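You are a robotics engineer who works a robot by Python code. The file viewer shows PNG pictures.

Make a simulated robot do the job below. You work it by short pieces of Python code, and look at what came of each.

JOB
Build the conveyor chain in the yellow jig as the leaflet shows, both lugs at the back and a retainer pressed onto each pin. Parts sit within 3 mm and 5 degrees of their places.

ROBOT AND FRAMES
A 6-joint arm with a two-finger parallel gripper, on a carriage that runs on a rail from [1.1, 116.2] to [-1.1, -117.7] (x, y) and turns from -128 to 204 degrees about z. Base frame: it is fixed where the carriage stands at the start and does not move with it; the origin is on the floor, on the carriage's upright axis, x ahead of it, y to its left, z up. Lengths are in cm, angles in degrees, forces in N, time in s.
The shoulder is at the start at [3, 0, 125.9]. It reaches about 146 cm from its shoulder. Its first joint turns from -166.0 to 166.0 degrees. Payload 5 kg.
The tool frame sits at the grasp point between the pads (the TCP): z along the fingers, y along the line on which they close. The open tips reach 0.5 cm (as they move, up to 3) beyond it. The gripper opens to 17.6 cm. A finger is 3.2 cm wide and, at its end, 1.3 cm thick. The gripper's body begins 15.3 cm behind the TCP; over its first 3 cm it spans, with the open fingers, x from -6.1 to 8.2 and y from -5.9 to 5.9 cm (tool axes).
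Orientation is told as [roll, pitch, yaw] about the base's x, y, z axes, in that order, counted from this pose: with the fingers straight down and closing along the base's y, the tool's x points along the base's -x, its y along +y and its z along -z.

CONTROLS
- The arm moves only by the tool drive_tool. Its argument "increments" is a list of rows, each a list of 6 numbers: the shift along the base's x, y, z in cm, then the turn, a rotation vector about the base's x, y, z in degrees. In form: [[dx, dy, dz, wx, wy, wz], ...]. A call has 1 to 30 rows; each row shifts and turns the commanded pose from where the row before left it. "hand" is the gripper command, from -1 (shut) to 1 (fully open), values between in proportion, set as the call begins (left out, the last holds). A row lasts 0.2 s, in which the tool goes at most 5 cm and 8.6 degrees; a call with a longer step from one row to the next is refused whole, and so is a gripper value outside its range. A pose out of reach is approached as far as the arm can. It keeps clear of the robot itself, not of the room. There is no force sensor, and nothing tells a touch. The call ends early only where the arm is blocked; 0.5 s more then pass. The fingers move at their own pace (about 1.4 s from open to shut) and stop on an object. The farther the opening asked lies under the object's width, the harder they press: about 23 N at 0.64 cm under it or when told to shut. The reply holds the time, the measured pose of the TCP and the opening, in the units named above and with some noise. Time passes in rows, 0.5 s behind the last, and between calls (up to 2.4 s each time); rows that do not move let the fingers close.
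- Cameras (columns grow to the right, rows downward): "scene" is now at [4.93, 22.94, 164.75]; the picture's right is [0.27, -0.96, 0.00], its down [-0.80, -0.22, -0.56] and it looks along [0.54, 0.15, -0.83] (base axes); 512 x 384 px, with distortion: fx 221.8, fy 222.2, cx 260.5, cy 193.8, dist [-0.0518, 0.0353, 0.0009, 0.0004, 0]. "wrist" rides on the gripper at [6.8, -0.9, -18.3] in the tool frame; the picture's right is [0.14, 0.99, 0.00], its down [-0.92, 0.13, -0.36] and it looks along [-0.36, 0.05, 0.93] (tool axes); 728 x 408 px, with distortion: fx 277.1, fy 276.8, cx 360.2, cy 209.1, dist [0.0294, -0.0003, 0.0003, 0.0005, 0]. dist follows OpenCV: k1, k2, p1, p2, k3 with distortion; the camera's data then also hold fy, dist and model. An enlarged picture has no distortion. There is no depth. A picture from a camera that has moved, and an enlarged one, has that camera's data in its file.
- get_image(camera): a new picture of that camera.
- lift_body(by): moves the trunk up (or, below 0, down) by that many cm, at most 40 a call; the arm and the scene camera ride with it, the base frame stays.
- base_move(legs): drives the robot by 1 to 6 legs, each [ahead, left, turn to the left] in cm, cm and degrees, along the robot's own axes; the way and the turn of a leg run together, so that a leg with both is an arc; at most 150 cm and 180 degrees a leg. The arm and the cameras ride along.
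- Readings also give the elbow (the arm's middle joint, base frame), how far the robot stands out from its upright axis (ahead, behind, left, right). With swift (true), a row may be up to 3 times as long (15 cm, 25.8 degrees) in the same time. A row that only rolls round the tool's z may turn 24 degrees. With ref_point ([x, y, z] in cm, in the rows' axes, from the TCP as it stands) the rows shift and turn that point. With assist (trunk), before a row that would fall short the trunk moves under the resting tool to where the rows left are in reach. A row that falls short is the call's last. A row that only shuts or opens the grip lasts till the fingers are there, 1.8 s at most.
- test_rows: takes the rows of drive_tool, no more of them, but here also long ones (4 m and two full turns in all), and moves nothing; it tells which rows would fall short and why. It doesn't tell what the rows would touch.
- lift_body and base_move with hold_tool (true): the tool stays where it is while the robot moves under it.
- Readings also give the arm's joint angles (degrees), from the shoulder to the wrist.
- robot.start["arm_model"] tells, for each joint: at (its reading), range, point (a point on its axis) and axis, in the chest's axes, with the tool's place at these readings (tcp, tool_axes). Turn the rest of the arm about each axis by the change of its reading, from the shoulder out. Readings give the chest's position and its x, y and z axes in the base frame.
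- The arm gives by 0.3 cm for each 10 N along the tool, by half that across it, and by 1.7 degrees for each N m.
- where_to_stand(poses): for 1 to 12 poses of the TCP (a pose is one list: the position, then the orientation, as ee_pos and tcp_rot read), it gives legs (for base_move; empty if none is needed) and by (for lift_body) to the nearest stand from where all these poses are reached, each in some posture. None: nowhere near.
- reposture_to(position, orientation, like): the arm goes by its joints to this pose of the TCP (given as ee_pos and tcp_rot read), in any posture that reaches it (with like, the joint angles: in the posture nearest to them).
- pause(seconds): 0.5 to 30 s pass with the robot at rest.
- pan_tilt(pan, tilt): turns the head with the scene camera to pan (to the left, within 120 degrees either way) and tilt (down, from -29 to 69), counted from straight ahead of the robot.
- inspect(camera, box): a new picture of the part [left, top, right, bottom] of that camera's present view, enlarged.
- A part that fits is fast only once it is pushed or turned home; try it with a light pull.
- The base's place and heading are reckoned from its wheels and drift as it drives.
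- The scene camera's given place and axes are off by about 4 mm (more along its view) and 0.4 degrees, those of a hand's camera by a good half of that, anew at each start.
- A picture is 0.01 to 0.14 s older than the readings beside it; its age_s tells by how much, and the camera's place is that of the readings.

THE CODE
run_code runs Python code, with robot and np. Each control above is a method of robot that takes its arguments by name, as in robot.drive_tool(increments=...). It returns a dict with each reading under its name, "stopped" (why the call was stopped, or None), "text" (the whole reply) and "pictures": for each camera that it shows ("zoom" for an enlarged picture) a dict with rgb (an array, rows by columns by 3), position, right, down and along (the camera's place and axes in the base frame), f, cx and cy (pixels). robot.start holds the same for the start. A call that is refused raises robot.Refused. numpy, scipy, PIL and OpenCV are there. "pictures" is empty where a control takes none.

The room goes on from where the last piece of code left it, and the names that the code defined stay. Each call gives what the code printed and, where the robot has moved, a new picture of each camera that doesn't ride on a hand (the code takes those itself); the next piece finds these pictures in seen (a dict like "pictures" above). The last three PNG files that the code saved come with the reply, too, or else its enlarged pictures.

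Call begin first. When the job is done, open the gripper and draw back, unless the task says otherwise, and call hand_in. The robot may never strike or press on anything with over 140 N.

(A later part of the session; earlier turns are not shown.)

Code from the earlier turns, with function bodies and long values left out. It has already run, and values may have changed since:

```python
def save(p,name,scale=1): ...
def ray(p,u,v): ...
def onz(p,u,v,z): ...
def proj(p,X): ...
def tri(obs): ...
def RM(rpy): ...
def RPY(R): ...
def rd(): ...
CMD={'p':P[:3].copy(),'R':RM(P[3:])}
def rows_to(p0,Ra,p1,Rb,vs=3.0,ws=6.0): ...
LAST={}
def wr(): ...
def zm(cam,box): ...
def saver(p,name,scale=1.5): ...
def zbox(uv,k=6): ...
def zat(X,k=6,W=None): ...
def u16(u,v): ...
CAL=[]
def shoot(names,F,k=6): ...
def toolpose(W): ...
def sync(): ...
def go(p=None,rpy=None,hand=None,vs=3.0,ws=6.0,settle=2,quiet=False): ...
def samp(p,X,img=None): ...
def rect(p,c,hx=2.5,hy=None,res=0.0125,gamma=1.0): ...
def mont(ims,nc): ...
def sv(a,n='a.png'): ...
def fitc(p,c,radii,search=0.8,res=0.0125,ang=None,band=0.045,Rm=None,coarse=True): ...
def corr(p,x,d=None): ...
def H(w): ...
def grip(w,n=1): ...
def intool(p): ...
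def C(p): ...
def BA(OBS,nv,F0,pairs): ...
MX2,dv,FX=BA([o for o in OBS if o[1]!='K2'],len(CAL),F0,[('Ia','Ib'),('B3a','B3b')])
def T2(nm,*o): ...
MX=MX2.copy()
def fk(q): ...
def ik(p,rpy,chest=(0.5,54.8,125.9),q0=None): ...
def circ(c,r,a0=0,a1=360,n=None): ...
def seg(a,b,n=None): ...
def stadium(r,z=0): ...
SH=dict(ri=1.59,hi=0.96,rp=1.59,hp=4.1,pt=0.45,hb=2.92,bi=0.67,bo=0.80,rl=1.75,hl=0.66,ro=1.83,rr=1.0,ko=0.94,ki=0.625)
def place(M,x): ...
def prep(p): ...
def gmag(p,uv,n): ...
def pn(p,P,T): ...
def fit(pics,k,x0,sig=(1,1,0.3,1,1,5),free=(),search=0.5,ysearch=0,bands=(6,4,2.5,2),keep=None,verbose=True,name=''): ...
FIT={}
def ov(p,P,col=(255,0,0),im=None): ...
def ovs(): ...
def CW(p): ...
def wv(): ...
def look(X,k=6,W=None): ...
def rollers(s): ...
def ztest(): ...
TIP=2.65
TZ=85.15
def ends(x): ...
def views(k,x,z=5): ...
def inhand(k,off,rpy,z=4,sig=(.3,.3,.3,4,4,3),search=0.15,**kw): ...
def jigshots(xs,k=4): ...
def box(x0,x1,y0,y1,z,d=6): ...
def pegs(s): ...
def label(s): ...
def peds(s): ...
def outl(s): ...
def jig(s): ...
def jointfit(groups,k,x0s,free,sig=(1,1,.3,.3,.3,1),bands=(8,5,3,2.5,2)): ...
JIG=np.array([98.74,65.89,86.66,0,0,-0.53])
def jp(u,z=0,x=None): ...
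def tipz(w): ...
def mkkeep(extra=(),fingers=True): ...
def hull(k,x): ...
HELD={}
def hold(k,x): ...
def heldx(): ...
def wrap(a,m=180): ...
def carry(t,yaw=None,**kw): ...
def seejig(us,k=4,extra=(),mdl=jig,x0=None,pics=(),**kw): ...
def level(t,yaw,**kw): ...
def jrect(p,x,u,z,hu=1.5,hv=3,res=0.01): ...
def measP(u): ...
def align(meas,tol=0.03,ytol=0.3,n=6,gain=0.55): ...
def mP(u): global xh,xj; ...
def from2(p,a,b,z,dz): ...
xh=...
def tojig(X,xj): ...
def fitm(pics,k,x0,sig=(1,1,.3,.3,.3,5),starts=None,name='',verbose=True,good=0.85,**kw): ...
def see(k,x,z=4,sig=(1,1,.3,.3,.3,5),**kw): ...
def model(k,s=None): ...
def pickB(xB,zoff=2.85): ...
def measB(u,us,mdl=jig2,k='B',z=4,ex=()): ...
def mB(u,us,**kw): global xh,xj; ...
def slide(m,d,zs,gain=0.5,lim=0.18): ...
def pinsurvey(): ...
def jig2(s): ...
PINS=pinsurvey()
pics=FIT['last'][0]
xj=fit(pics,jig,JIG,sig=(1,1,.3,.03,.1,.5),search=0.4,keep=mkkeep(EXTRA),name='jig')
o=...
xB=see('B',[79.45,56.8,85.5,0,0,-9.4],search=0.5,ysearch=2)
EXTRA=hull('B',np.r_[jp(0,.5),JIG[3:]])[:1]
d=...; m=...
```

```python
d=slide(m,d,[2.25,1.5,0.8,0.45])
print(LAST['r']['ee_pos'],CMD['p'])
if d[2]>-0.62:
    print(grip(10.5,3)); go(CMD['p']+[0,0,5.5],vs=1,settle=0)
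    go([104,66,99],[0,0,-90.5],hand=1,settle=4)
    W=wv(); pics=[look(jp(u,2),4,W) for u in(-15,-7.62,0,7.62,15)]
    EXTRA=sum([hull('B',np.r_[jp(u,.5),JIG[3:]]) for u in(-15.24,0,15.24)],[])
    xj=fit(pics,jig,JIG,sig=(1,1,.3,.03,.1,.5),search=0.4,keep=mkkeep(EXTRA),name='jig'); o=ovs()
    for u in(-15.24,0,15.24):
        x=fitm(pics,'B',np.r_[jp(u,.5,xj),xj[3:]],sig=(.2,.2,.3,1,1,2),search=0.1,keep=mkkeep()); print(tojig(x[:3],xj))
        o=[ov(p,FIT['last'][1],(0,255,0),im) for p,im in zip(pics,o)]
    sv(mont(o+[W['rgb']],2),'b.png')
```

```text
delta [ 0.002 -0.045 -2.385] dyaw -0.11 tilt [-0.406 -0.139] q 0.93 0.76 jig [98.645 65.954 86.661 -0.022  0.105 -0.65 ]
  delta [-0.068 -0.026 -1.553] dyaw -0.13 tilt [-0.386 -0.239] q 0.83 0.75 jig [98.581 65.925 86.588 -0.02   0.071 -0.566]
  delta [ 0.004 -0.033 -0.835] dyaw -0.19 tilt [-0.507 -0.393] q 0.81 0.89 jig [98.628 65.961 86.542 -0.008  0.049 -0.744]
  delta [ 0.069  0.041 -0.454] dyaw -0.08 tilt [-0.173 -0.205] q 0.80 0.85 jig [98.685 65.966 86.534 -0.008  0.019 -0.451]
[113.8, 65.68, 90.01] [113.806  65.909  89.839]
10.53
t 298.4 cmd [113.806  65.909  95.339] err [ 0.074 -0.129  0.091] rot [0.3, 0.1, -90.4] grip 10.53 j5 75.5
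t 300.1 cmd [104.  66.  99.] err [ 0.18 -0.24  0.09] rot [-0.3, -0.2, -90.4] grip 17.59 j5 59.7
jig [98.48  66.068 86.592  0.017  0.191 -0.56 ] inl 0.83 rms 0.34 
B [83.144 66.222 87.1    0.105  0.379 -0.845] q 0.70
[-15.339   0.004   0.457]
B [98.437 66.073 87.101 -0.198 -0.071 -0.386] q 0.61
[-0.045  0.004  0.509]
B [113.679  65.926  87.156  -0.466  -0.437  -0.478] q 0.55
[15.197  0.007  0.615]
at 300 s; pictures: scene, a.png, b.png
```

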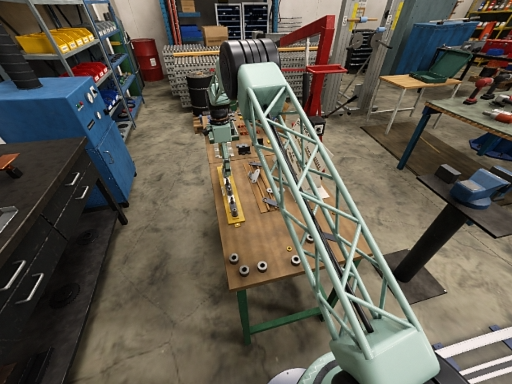

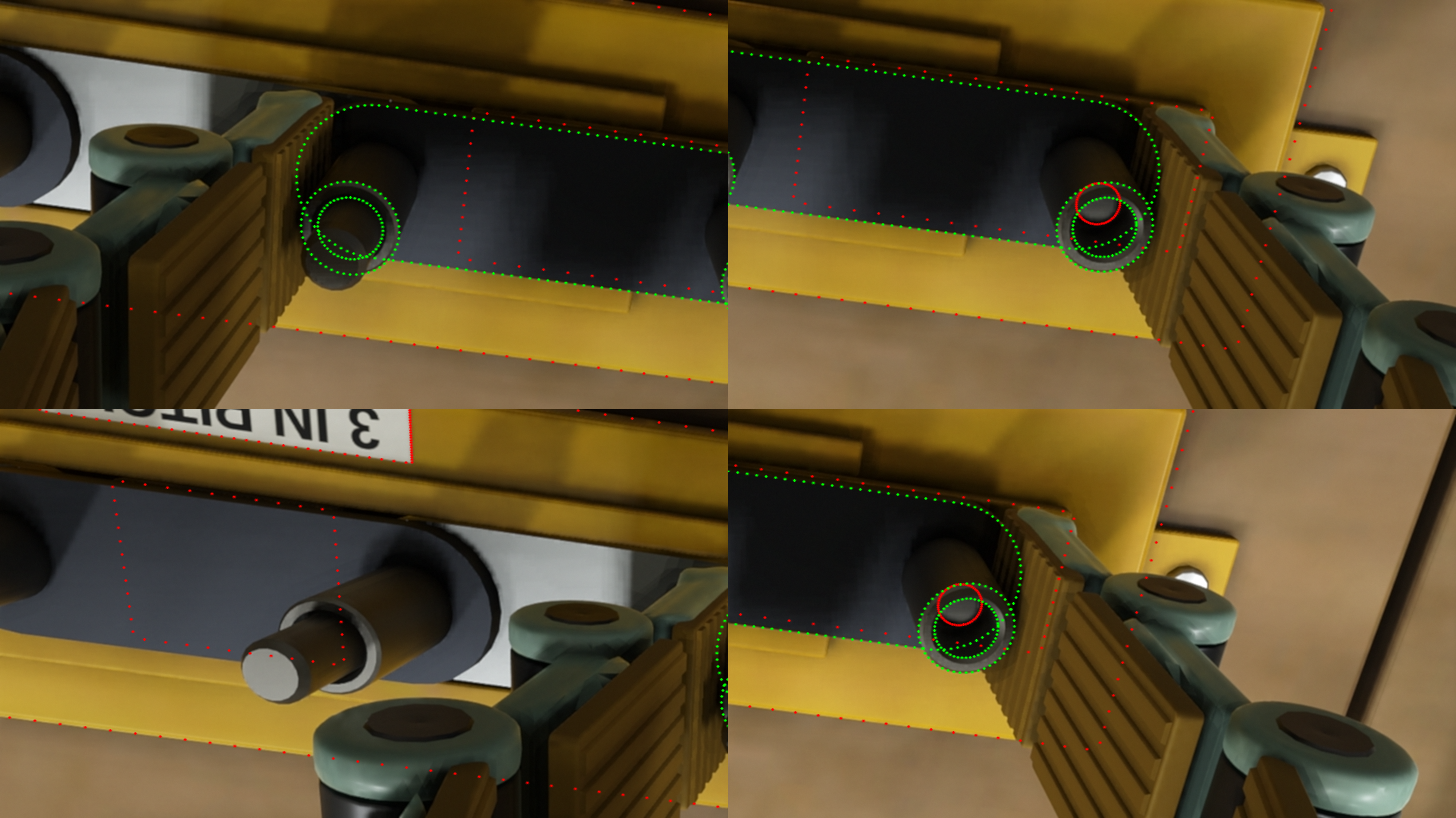

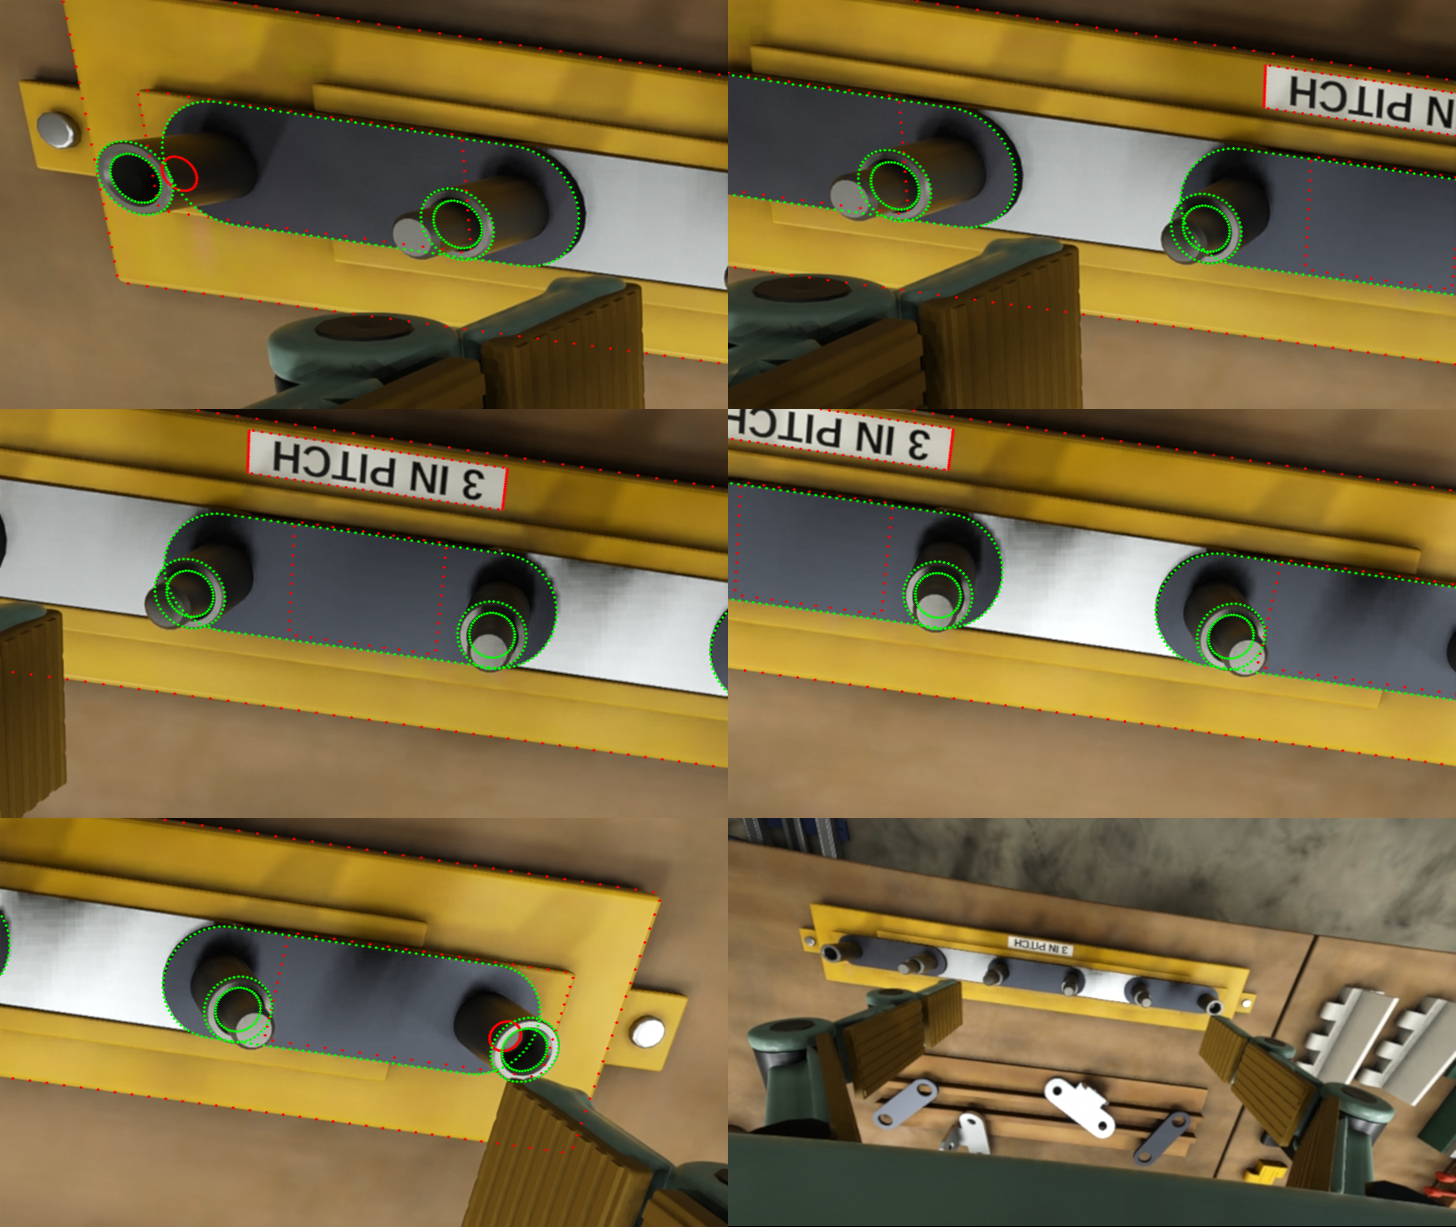

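```python
for n in ('R6','R2','R1'):
    c0=[corr(CAL[i]['z'][n],MX,dv[i]) for i in (0,2,3,7,9) if n in CAL[i]['z']]
    fit(c0,'R',np.r_[FX[n],0,0,0],sig=(.1,.1,.02,.01,.01,.01),free=('ro','rr'),search=0,bands=(4,2.5,2))
c0=[corr(CAL[i]['z']['K1'],MX,dv[i]) for i in (1,3,6,7,8,9)]
fit(c0,'K',np.r_[FX['K1'],0,0,0],sig=(.1,.1,.05,.01,.01,.01),free=('ko','ki'),search=0,bands=(4,2.5,2))
go([80,62,120],[0,0,0],hand=H(5.2),settle=2)
r=robot.lift_body(by=-16); r=rd(); pc=toolpose(wr())[0]; print(r['ee_pos'],r['tcp_rot'],pc,r['chest position'])
CMD['p']=(np.array(r['ee_pos'])+pc)/2
for p,e in [([56.33,70.77,88.4],[0,-12,16]),([56.33,70.77,96],[0,-12,16]),([117.7,65.7,95],[0,-12,0]),([49,47.1,88],[0,0,-90]),([110.2,65.8,96],[0,0,-90])]: print(p,*ik(p,e,r['chest position']))
```

```text
R [57.502 36.872 87.497  0.     0.     0.   ] inl 1.00 rms 0.32 {'ro': 1.843, 'rr': 1.008}
R [49.068 47.116 87.502 -0.    -0.     0.   ] inl 0.83 rms 0.37 {'ro': 1.839, 'rr': 1.014}
R [48.452 35.72  87.499 -0.    -0.     0.   ] inl 0.79 rms 0.32 {'ro': 1.846, 'rr': 1.003}
K [55.419 47.464 85.983 -0.     0.     0.   ] inl 1.00 rms 0.28 {'ko': 0.946, 'ki': 0.649}
t 304.0 cmd [ 80.  62. 120.] err [ 0.01 -0.1  -0.05] rot [-0.1, 0.0, 0.0] grip 5.23 j5 53.1
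[80.08, 61.82, 104.05] [-0.1, -0.1, 0.0] [ 80.106  61.781 104.064] [0.54, 54.74, 107.86]
[56.33, 70.77, 88.4] [-17.   24.6 139.6  -3.2   3.7   4.2] 0.0
[56.33, 70.77, 96] [-17.   17.  136.6  -0.8  14.5   1.8] 0.0
[117.7, 65.7, 95] [-5.8 64.8 35.3 -1.3 67.9  6.2] 0.0
[49, 47.1, 88] [  9.5  23.4 142.1   0.   14.6  80.5] 0.0
[110.2, 65.8, 96] [-5.9 63.4 36.4  0.  80.2 95.9] 0.0
at 307 s; pictures: scene
```

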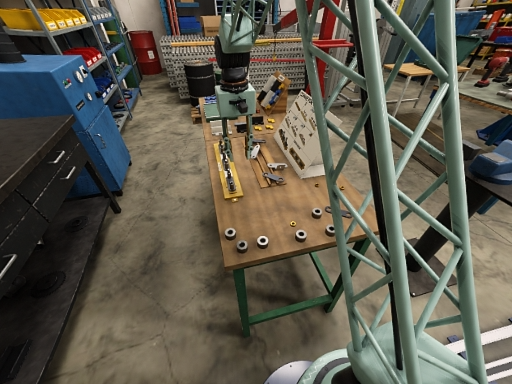

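```python
SH.update(ro=1.843,rr=1.008,ko=0.946,ki=0.649)
def seeR(x,k='R',sig=(1,1,.15,.05,.05,.01),search=0.5,**kw):
    return see(k,np.r_[x[:3],0,0,0],sig=sig,search=search,**kw)
def pickR(X,e,tipup=0.35):
    e=np.array(e,float); Rm=RM(e)
    def tcp(x): return np.array([x[0],x[1],x[2]-2.35+tipup+1.6*abs(np.sin(np.radians(e[1])))])-Rm[:,2]*TIP+(np.r_[Rm[:2,2],0]*0.9 if abs(e[1])>1 else 0)
    go(tcp(X)+[0,0,10],e,hand=H(5.2),settle=0,quiet=True)
    go(tcp(X)+[0,0,3.5],vs=2,settle=3,quiet=True)
    x=seeR(X); assert FIT['q']>0.55
    go(tcp(x),vs=1,settle=3)
    x=seeR(x,search=0.3); assert FIT['q']>0.5
    g=grip(2.8,3); print('grip',g); assert 3.4<g<3.9
    go(CMD['p']+[0,0,1.5],vs=0.75,settle=2,quiet=True)
    x=seeR(x+[0,0,1.5,0,0,0],sig=(.3,.3,.1,.7,.7,.01),search=0.25); hold('R',x); print('in hand',HELD['p']); sv(mont(ovs(),2),'b.png')
    go(CMD['p']+[0,0,9],vs=2,settle=0,quiet=True)
pickR(FX['R5'],[0,0,10])
carry([70,56,92],settle=0); carry([70,56,87.75],vs=1,settle=2); carry([70,56,87.45],vs=0.3,settle=3)
print(grip(5.2,3)); go(CMD['p']+[0,0,4],vs=1,settle=2)
xR=seeR([70,56,87.5]); sv(mont(ovs(),2))
```

```text
R [56.489 70.761 87.511  0.001 -0.001  0.   ] q 0.67
t 312.2 cmd [56.489 70.761 88.161] err [-0.009  0.169 -0.081] rot [-0.1, -0.2, 10.0] grip 5.23 j5 21.3
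R [56.327 70.702 87.588  0.001 -0.005 -0.   ] q 0.61
grip 3.76
R [56.271 70.751 89.233 -0.272  0.592  0.   ] q 0.80
in hand [0.217 0.028 0.428]
t 317.8 cmd [70.218 56.01  92.428] err [-0.058 -0.11   0.052] rot [0.3, 0.1, 9.9] grip 3.76 j5 34.8
t 319.5 cmd [70.218 56.01  88.178] err [ 0.102  0.07  -0.068] rot [0.2, 0.0, 10.0] grip 3.76 j5 30.2
t 320.4 cmd [70.218 56.01  87.878] err [0.092 0.07  0.222] rot [0.1, -0.1, 10.0] grip 3.76 j5 29.9
5.16
t 322.7 cmd [70.218 56.01  91.878] err [-0.008  0.26   0.112] rot [0.0, -0.1, 10.0] grip 5.2 j5 33.7
R [70.166 55.985 87.527 -0.002 -0.    -0.   ] q 0.64
at 323 s; pictures: scene, b.png, a.png
```

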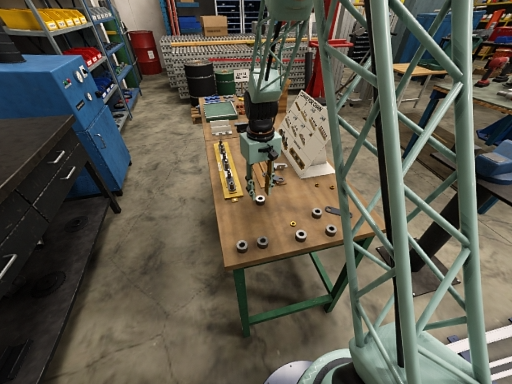

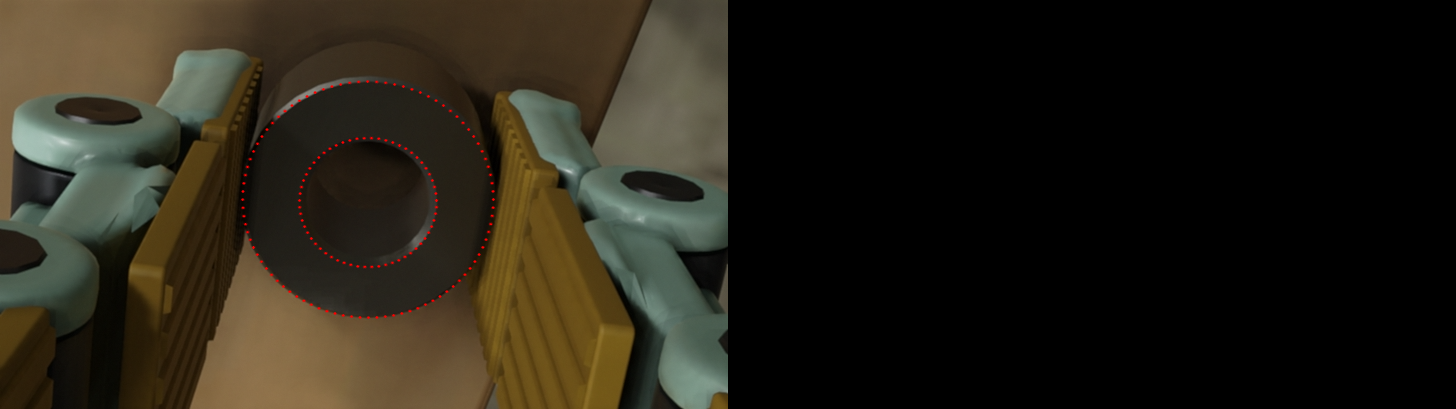

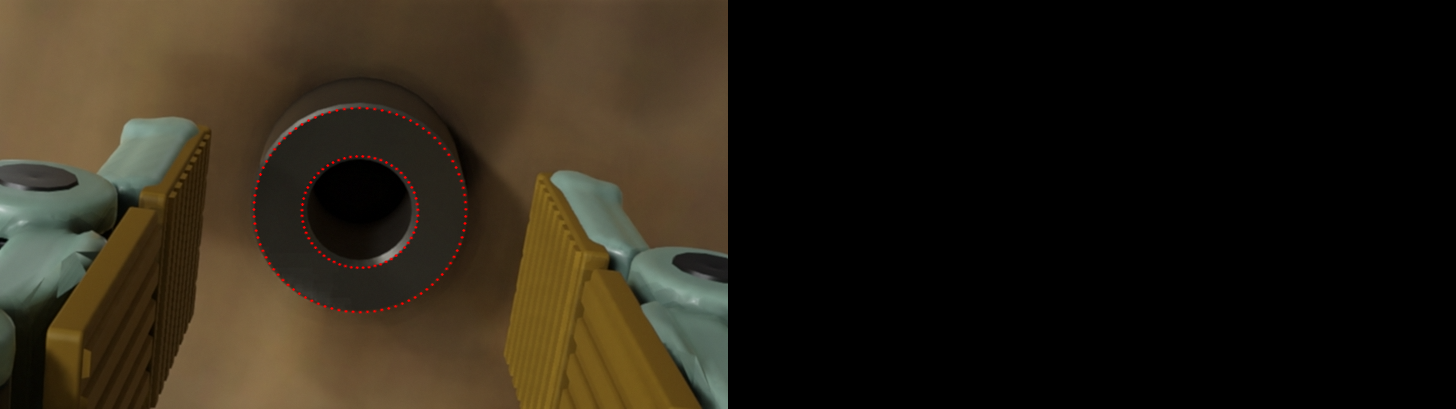

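```python
def zoff():
    return CMD['p'][2]-(LAST['r']['ee_pos'][2]+toolpose(wr())[0][2])/2
def pickR(X,e,tipup=0.35,k='R',h=2.35,wo=5.2,wc=2.8,wr_=(3.4,3.9),lift=9):
    e=np.array(e,float); Rm=RM(e); zt=TZ+h
    def tcp(x): return np.array([x[0],x[1],x[2]-h+tipup+1.6*abs(np.sin(np.radians(e[1])))])-Rm[:,2]*TIP+(np.r_[Rm[:2,2],0]*0.9 if abs(e[1])>1 else 0)
    X=np.r_[X[:2],zt]
    go(tcp(X)+[0,0,10],e,hand=H(wo),settle=0,quiet=True)
    go(tcp(X)+[0,0,3.5],vs=2,settle=3,quiet=True)
    x=seeR(np.r_[X[:2],zt+zoff()],k,sig=(1,1,.02,.05,.05,.01),starts=[(0,0)]); assert FIT['q']>0.45
    go(tcp(np.r_[x[:2],zt]),vs=1,settle=3)
    x=seeR(np.r_[x[:2],zt+zoff()],k,sig=(1,1,.02,.05,.05,.01),search=0.3,starts=[(0,0)]); assert FIT['q']>0.4
    g=grip(wc,3); print('grip',g); assert wr_[0]<g<wr_[1]
    go(CMD['p']+[0,0,1.5],vs=0.75,settle=2,quiet=True)
    x=seeR(x+[0,0,1.5,0,0,0],k,sig=(.3,.3,.005,.1,.1,.01),search=0.25,starts=[(0,0)]); x[3:]=0; hold(k,x); print('in hand',HELD['p']); sv(ovs()[0],'b.png')
    go(CMD['p']+[0,0,lift],vs=2,settle=0,quiet=True)
UO=-0.03
def longedges(s): return np.vstack([seg([-23,y,s['oz']],[23,y,s['oz']],90) for y in(-s['oy'],s['oy'])])
def chain3(s):
    Ms=[label(s),longedges(s)]
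    for u in(-15.24,0,15.24): Ms.append(stadium(s['ri'],0.5)+[u+UO,0,0,0,0,0])
    for u in(-19.05,-11.43,-3.81,3.81,11.43,19.05): Ms.append(circ([u+UO,0,0.5+s['hbo']],s['bo'],n=48))
    for u in(-19.05,19.05): Ms.append(circ([u+UO,0,0.5+s['hbi']],s['bi'],n=48))
    for P in PINS: Ms.append(circ([P[0],P[1],5.21],s['pt'],n=60))
    return np.vstack(Ms)
ROLL=[]
def rollhulls(): return [hull('R',np.r_[jp(u,2.85),0,0,0])[0] for u in ROLL]
def measR(u,us,k='R',mdl=chain3,ex=None,zk=4):
    xh=heldx(); pics=views(k,xh)
    xf=fit(pics,k,xh,sig=(.3,.3,.005,.1,.1,.01),search=0.15,bands=(6,4,2.5,2),verbose=False,keep=mkkeep()); q=FIT['q']; Ph=FIT['last'][1]
    if q>0.45: xh=np.r_[xf[:3],xh[3:]]
    W=wv(); pics=pics+[look(jp(a,2),zk,W) for a in us]
    xj=fit(pics,mdl,JIG,sig=(1,1,.3,.05,.1,.5),search=0.4,keep=mkkeep(hull(k,xh)+(rollhulls() if ex is None else ex)),verbose=False,bands=(8,5,3,2))
    sv(mont([ov(p,Ph,(0,255,0),im) for p,im in zip(FIT['last'][0],ovs())],2))
    print('  delta',jp(u,0,xj)-xh[:3],'slip',xh[:2]-heldx()[:2],'q %.2f %.2f'%(q,FIT['q']),'jig',xj); return xh,xj
def mR(u,us,v=0,**kw):
    def m():
        global xh,xj
        xh,xj=measR(u,us,**kw); return jp(u,0,xj)+[0,v,0]-xh[:3],0
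    return m
pickR(xR,[0,-12,0])
carry(jp(-15,11),vs=2.5,settle=0); carry(jp(19,9.5),vs=2.5,settle=0); carry(jp(19.03,6.4),vs=1,settle=4)
m=mR(19.05+UO,(11,)); m()
```

```text
R [70.091 55.927 87.497  0.    -0.003 -0.   ] q 0.98
t 326.7 cmd [69.727 55.927 88.425] err [ 0.123  0.113 -0.015] rot [-0.2, -12.1, -0.1] grip 5.2 j5 11.8
R [70.062 55.984 87.516  0.002 -0.009 -0.   ] q 0.98
grip 3.76
R [70.056 55.956 89.016  0.006 -0.001  0.   ] q 1.00
in hand [-0.133  0.029  0.957]
t 332.2 cmd [83.412 66.    98.568] err [-0.102  0.06  -0.198] rot [-0.3, -12.3, -0.1] grip 3.76 j5 32.6
t 335.6 cmd [117.41   65.685  97.068] err [-0.03   0.315 -0.068] rot [-0.2, -12.3, -0.1] grip 3.76 j5 68.7
t 337.3 cmd [117.44   65.685  93.968] err [-0.04   0.195 -0.098] rot [-0.2, -12.2, -0.1] grip 3.76 j5 66.0
  delta [-0.025 -0.319 -6.466] slip [-0.001 -0.003] q 0.94 0.53 jig [98.725 65.598 86.603 -0.001  0.027 -0.618]
at 337 s; pictures: scene, b.png, a.png
```

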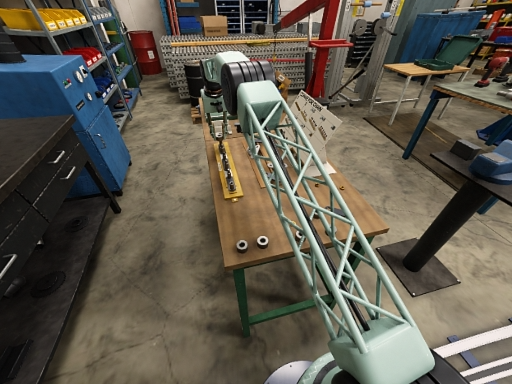

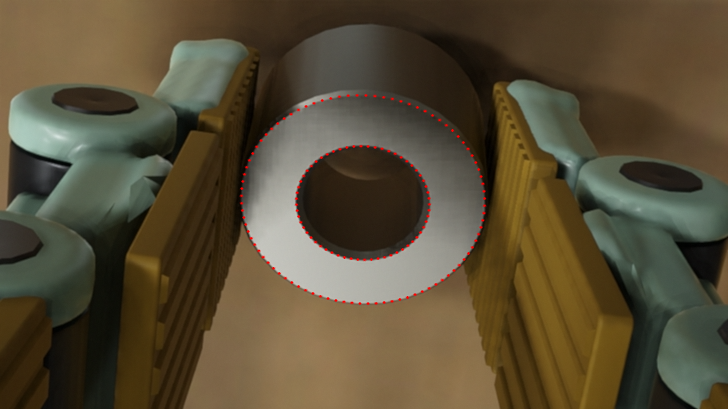

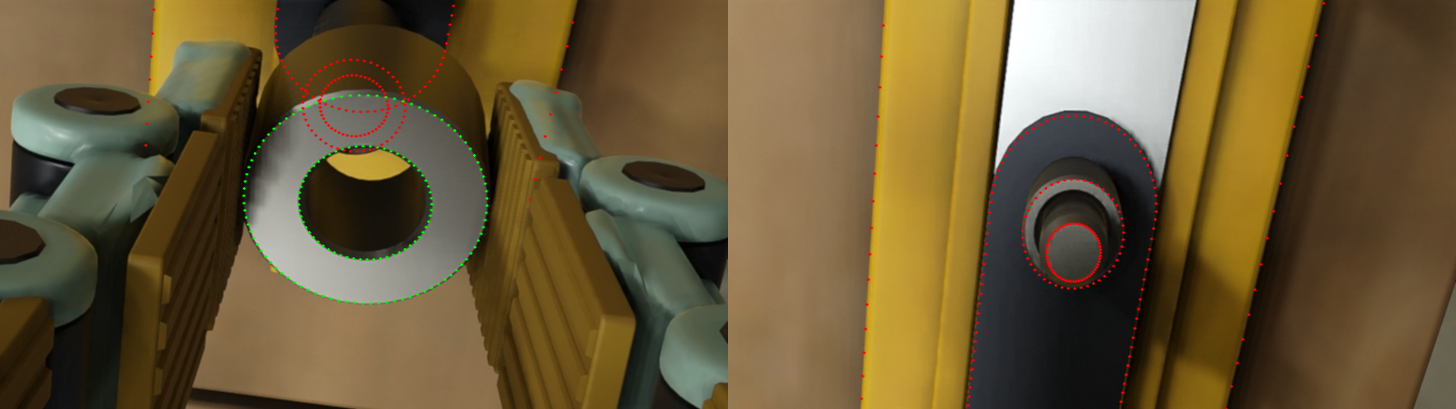

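```python
JIG[:2]=[98.72,65.7]
go(CMD['p']+[0,-0.25,-0.2],settle=3,quiet=True)
def farlink(s):
    return np.vstack([label(s),longedges(s),stadium(s['ri'],0.5)+[15.24,0,0,0,0,0],circ([11.43,0,0.5+s['hbo']],s['bo'],100,260,n=60),circ([11.43,0,0.5+s['hbi']],s['bi'],120,240,n=40)])
m=mR(19.05,(11,15),mdl=farlink,zk=5); m()
```

```text
delta [-0.062 -0.079 -6.114] slip [-0.002 -0.   ] q 0.98 0.62 jig [98.656 65.55  86.77  -0.03   0.074 -0.495]
at 338 s; pictures: scene, a.png
```

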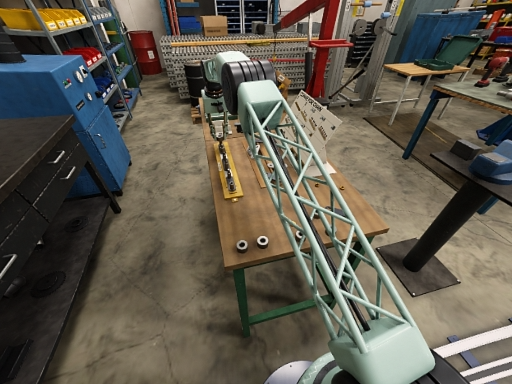

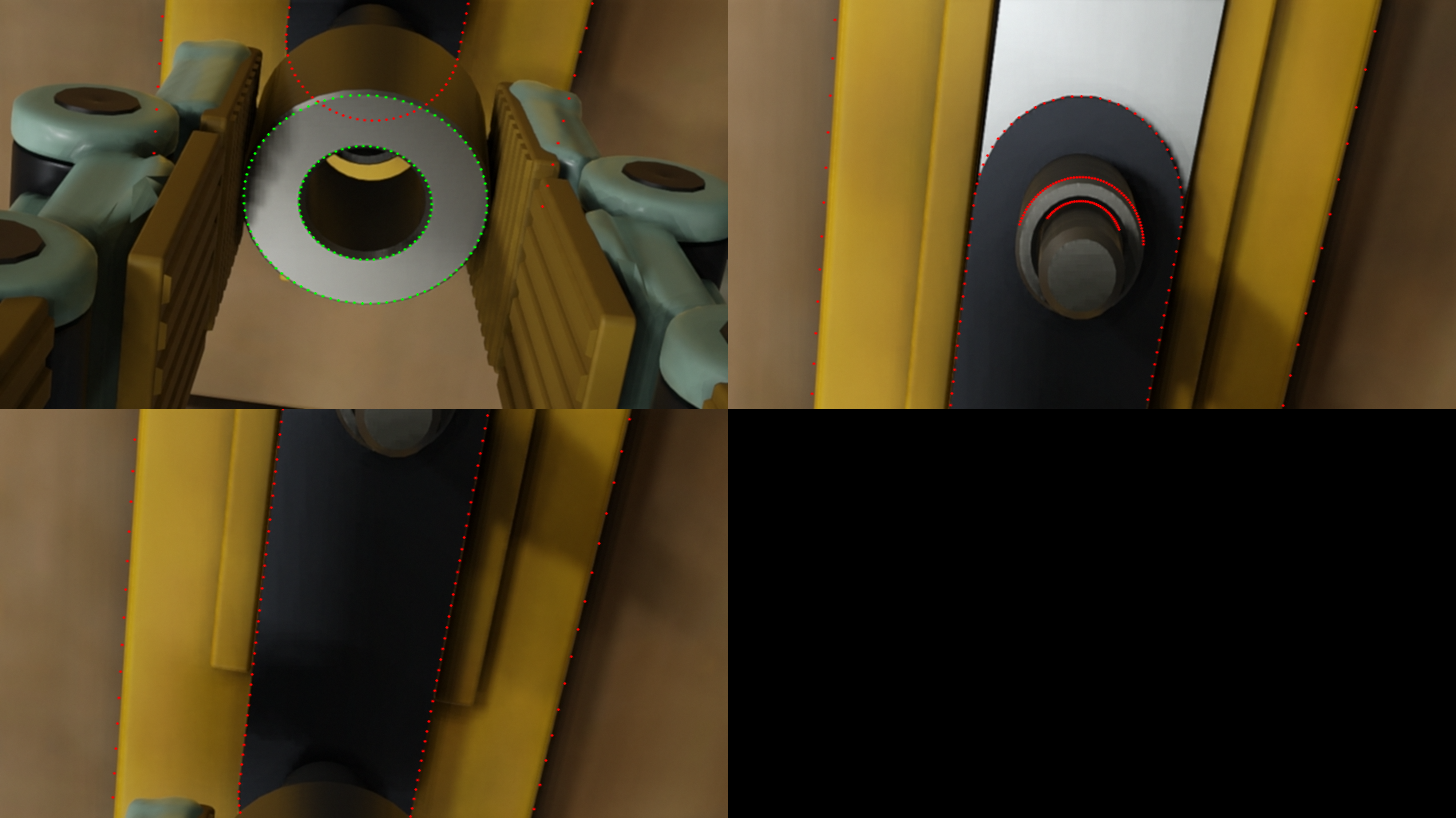

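```python
def zerr(): return (LAST['r']['ee_pos'][2]+toolpose(wr())[0][2])/2-CMD['p'][2]
def slide2(m,d,dzs,gain=0.5):
    z0=zerr()
    for dz in dzs:
        c=np.where(np.abs(d[:2])>0.04,np.clip(d[:2]*gain,-.06,.06),0)
        go(CMD['p']+[c[0],c[1],-dz],vs=0.4,settle=3,quiet=True); d,dy=m(); ze=zerr(); print('    zerr %.2f (start %.2f)'%(ze,z0))
        if ze-z0>0.22 or np.abs(xh[:2]-heldx()[:2]).max()>0.1: print('NOT FOLLOWING'); return d,False
    return d,True
d,dy=align(m,tol=0.05,n=6,gain=0.7)
d,ok=slide2(m,d*[0,0,1],[0.6,0.7,1.0,0.8])
```

```text
delta [-0.06  -0.059 -6.276] slip [-0.002 -0.   ] q 0.98 0.44 jig [98.659 65.594 86.596  0.028  0.034 -0.57 ]
  moved [-0.042 -0.041] 0
  delta [-0.061 -0.073 -6.117] slip [-0.002 -0.   ] q 0.98 0.62 jig [98.614 65.509 86.771 -0.026  0.083 -0.48 ]
  moved [-0.043 -0.051] 0
  delta [-0.036  0.037 -6.309] slip [-0.002 -0.001] q 0.98 0.51 jig [98.598 65.577 86.585  0.054  0.104 -0.509]
  delta [-0.042  0.014 -5.691] slip [-0.001 -0.003] q 0.99 0.62 jig [98.592 65.55  86.601  0.019  0.098 -0.504]
    zerr -0.07 (start -0.09)
  delta [-0.025  0.121 -4.981] slip [-0.001 -0.001] q 0.98 0.64 jig [98.588 65.645 86.624  0.032  0.132 -0.462]
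    zerr -0.06 (start -0.09)
  delta [-0.068  0.034 -3.989] slip [-0.002 -0.002] q 1.00 0.50 jig [98.545 65.663 86.544 -0.004 -0.082 -0.601]
    zerr -0.04 (start -0.09)
  delta [-0.022  0.077 -3.193] slip [-0.001 -0.   ] q 0.86 0.60 jig [98.557 65.685 86.612  0.044  0.137 -0.533]
    zerr -0.01 (start -0.09)
at 345 s; pictures: scene, a.png
```

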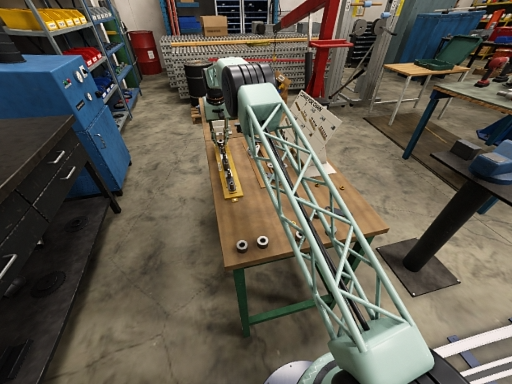

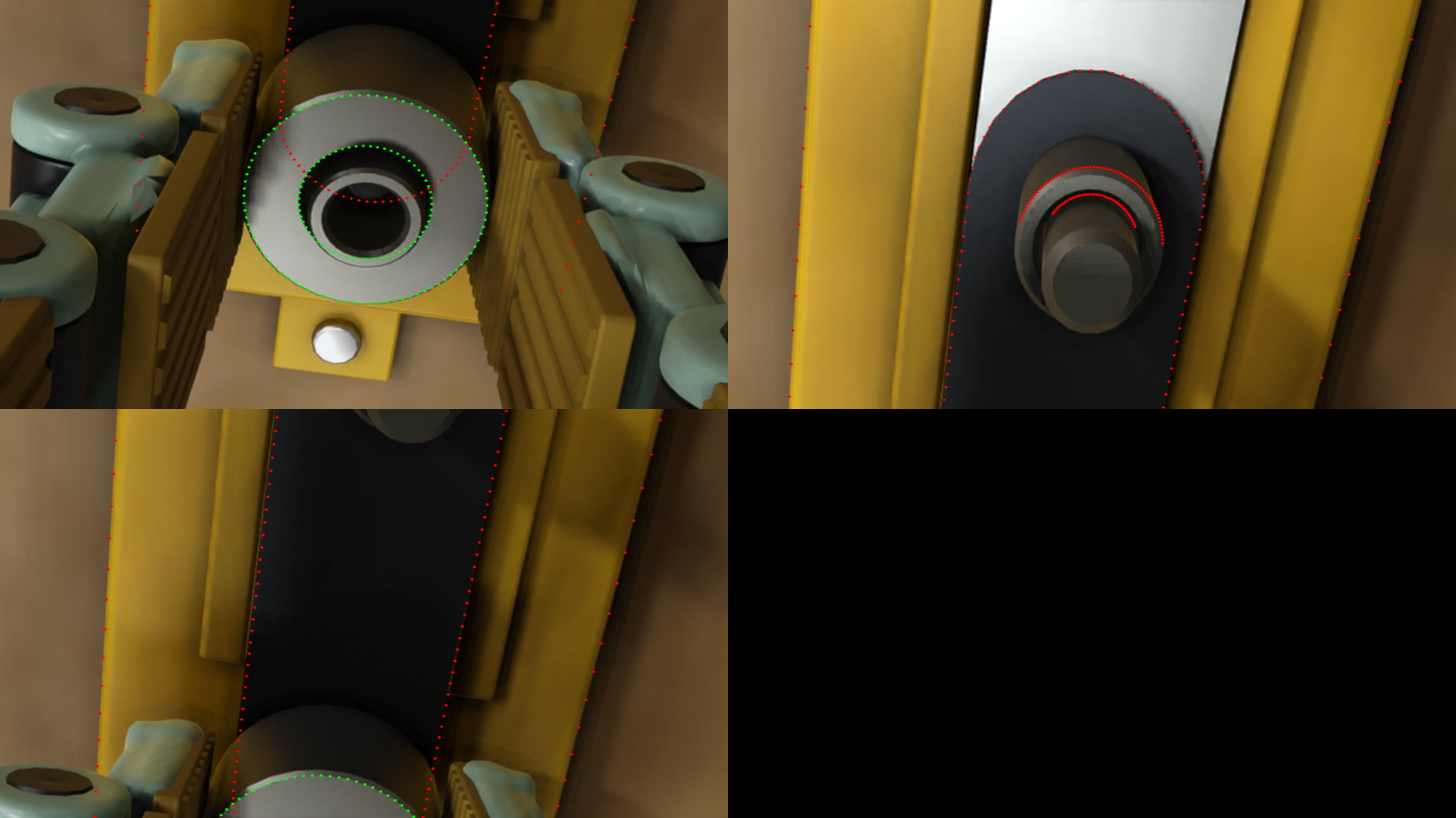

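```python
go(CMD['p']+[0,0,-0.33],vs=0.3,settle=3); print(zerr())
print(grip(5.2,3)); go(CMD['p']+[-0.5,0,4],vs=1,settle=2); a=look(jp(19,3),4)
ROLL.append(19.05)
go([108,65.7,100],[0,0,0],settle=0,quiet=True)
go([98.7,65.7,99],[0,0,-90.5],hand=1,settle=4)
EXTRA=sum([hull('B',np.r_[jp(u,.5),JIG[3:]]) for u in(-15.24,0,15.24)],[])+rollhulls()
PINS=pinsurvey(); print(PINS)
pics=FIT['last'][0]; UO=PINS[:,0].mean()
xj=fit(pics,chain3,JIG,sig=(1,1,.3,.05,.1,.5),search=0.4,keep=mkkeep(rollhulls()),bands=(8,5,3,2))
sv(mont(ovs()+[a['rgb']],2))
```

```text
t 345.9 cmd [117.301  65.402  90.338] err [0.029 0.148 0.212] rot [-0.3, -12.3, -0.1] grip 3.76 j5 62.7
0.2647991383294084
5.23
t 348.7 cmd [116.801  65.402  94.338] err [0.099 0.228 0.042] rot [-0.3, -12.3, -0.1] grip 5.23 j5 65.0
t 354.0 cmd [98.7 65.7 99. ] err [ 0.03  0.28 -0.02] rot [0.1, 0.1, -90.6] grip 17.56 j5 64.6
jig [98.687 65.648 86.657  0.019  0.124 -0.454] inl 0.93 rms 0.36 
pins [91.029 65.717 91.897  0.015  0.129 -0.182] inl 0.99 rms 0.27 
pins [106.309  65.63   91.885   0.013   0.077  -0.77 ] inl 0.95 rms 0.29 
[[-11.48   -0.007   5.223]
 [ -3.86    0.029   5.223]
 [  3.8     0.066   5.241]
 [ 11.42    0.024   5.247]]
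<function chain3 at 0x7f0512924c20> [98.686 65.655 86.697  0.046  0.201 -0.506] inl 0.74 rms 0.43
at 354 s; pictures: scene, a.png
```

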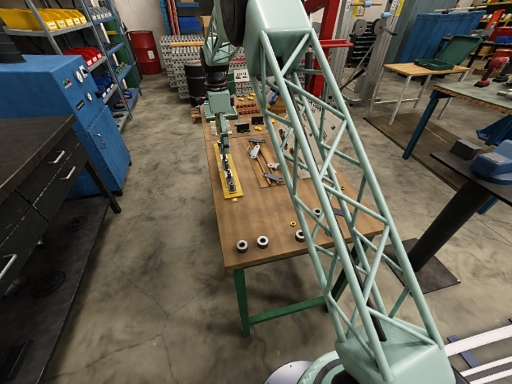

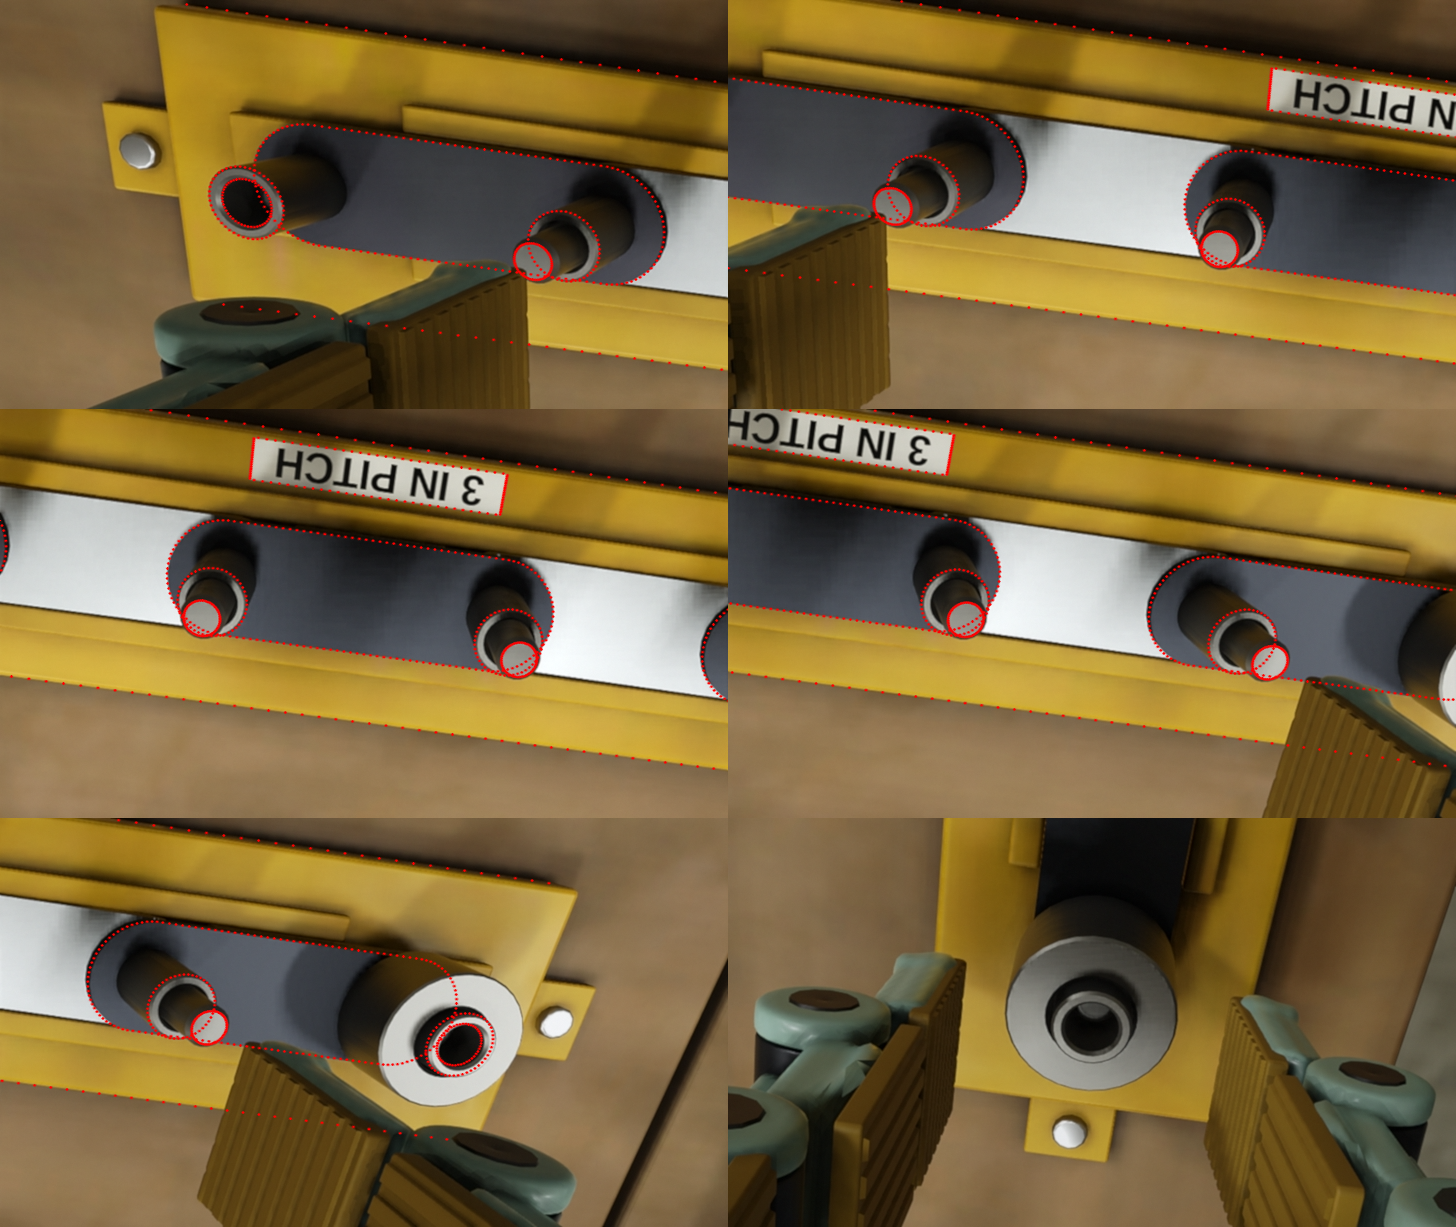

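```python
JIG[:2]=[98.69,65.7]
def placeR(u,v=0):
    us=[a for a in (u-8,u+8) if abs(a)<21]+([0] if abs(u)>9 else [])
    if abs(u)>15: us=[u+8,u+15]
    carry(jp(min(u,-15),11),vs=2.5,settle=0,quiet=True); carry(jp(u,10),vs=2.5,settle=0,quiet=True); carry(jp(u,8.1),vs=1,settle=4,quiet=True)
    m=mR(u,us,v); d,_=m(); assert FIT['q']>0.5
    go(CMD['p']+[d[0]*.8,d[1]*.8,0],settle=1,quiet=True)
    go(CMD['p']+[0,0,d[2]+6.1],vs=0.7,settle=3,quiet=True)
    d,_=align(m,tol=0.055,n=7,gain=0.7); assert np.abs(d[:2]).max()<0.085
    d,ok=slide2(m,d*[0,0,1],[-d[2]-5.45,1.0,1.2]); assert ok
    go(CMD['p']+[0,0,d[2]+2.85],vs=0.3,settle=3,quiet=True); print('final zerr',zerr())
    print(grip(5.0,3)); go(CMD['p']+[0,0,6],vs=1,settle=2,quiet=True); ROLL.append(round(u,2))
    sv(look(jp(u,3),3)['rgb'],'c.png')
    go(CMD['p']+[0,0,3],vs=2,settle=0,quiet=True)
pickR(FX['R4'],[0,0,-90])
placeR(11.40,0.01)
```

```text
R [50.175 67.691 87.502 -0.007 -0.     0.   ] q 0.87
t 360.8 cmd [50.175 67.691 88.15 ] err [0.015 0.079 0.   ] rot [-0.1, 0.2, -90.0] grip 5.15 j5 16.4
R [50.172 67.758 87.559 -0.    -0.    -0.   ] q 0.83
grip 3.83
R [50.209 67.752 89.059 -0.003 -0.003 -0.   ] q 0.74
in hand [0.061 0.034 0.591]
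  delta [ 0.    -0.127 -7.926] slip [ 0.003 -0.008] q 0.57 0.79 jig [98.693 65.594 86.836 -0.006  0.002 -0.674]
  delta [ 0.042 -0.015 -6.134] slip [ 0.002 -0.007] q 0.59 0.78 jig [98.735 65.608 86.792 -0.025 -0.045 -0.655]
  delta [ 0.016 -0.025 -5.508] slip [ 0.003 -0.01 ] q 0.57 0.78 jig [98.709 65.596 86.743 -0.057 -0.001 -0.657]
    zerr 0.01 (start -0.01)
  delta [ 0.067  0.006 -4.494] slip [ 0.002 -0.009] q 0.62 0.75 jig [98.759 65.609 86.762 -0.076  0.028 -0.557]
    zerr -0.04 (start -0.01)
  delta [ 0.016  0.025 -3.301] slip [ 0.001 -0.006] q 0.56 0.73 jig [98.74  65.638 86.754 -0.041  0.022 -0.593]
    zerr -0.05 (start -0.01)
final zerr 0.1192899747034204
5.04
at 382 s; pictures: scene, b.png, a.png, c.png
```

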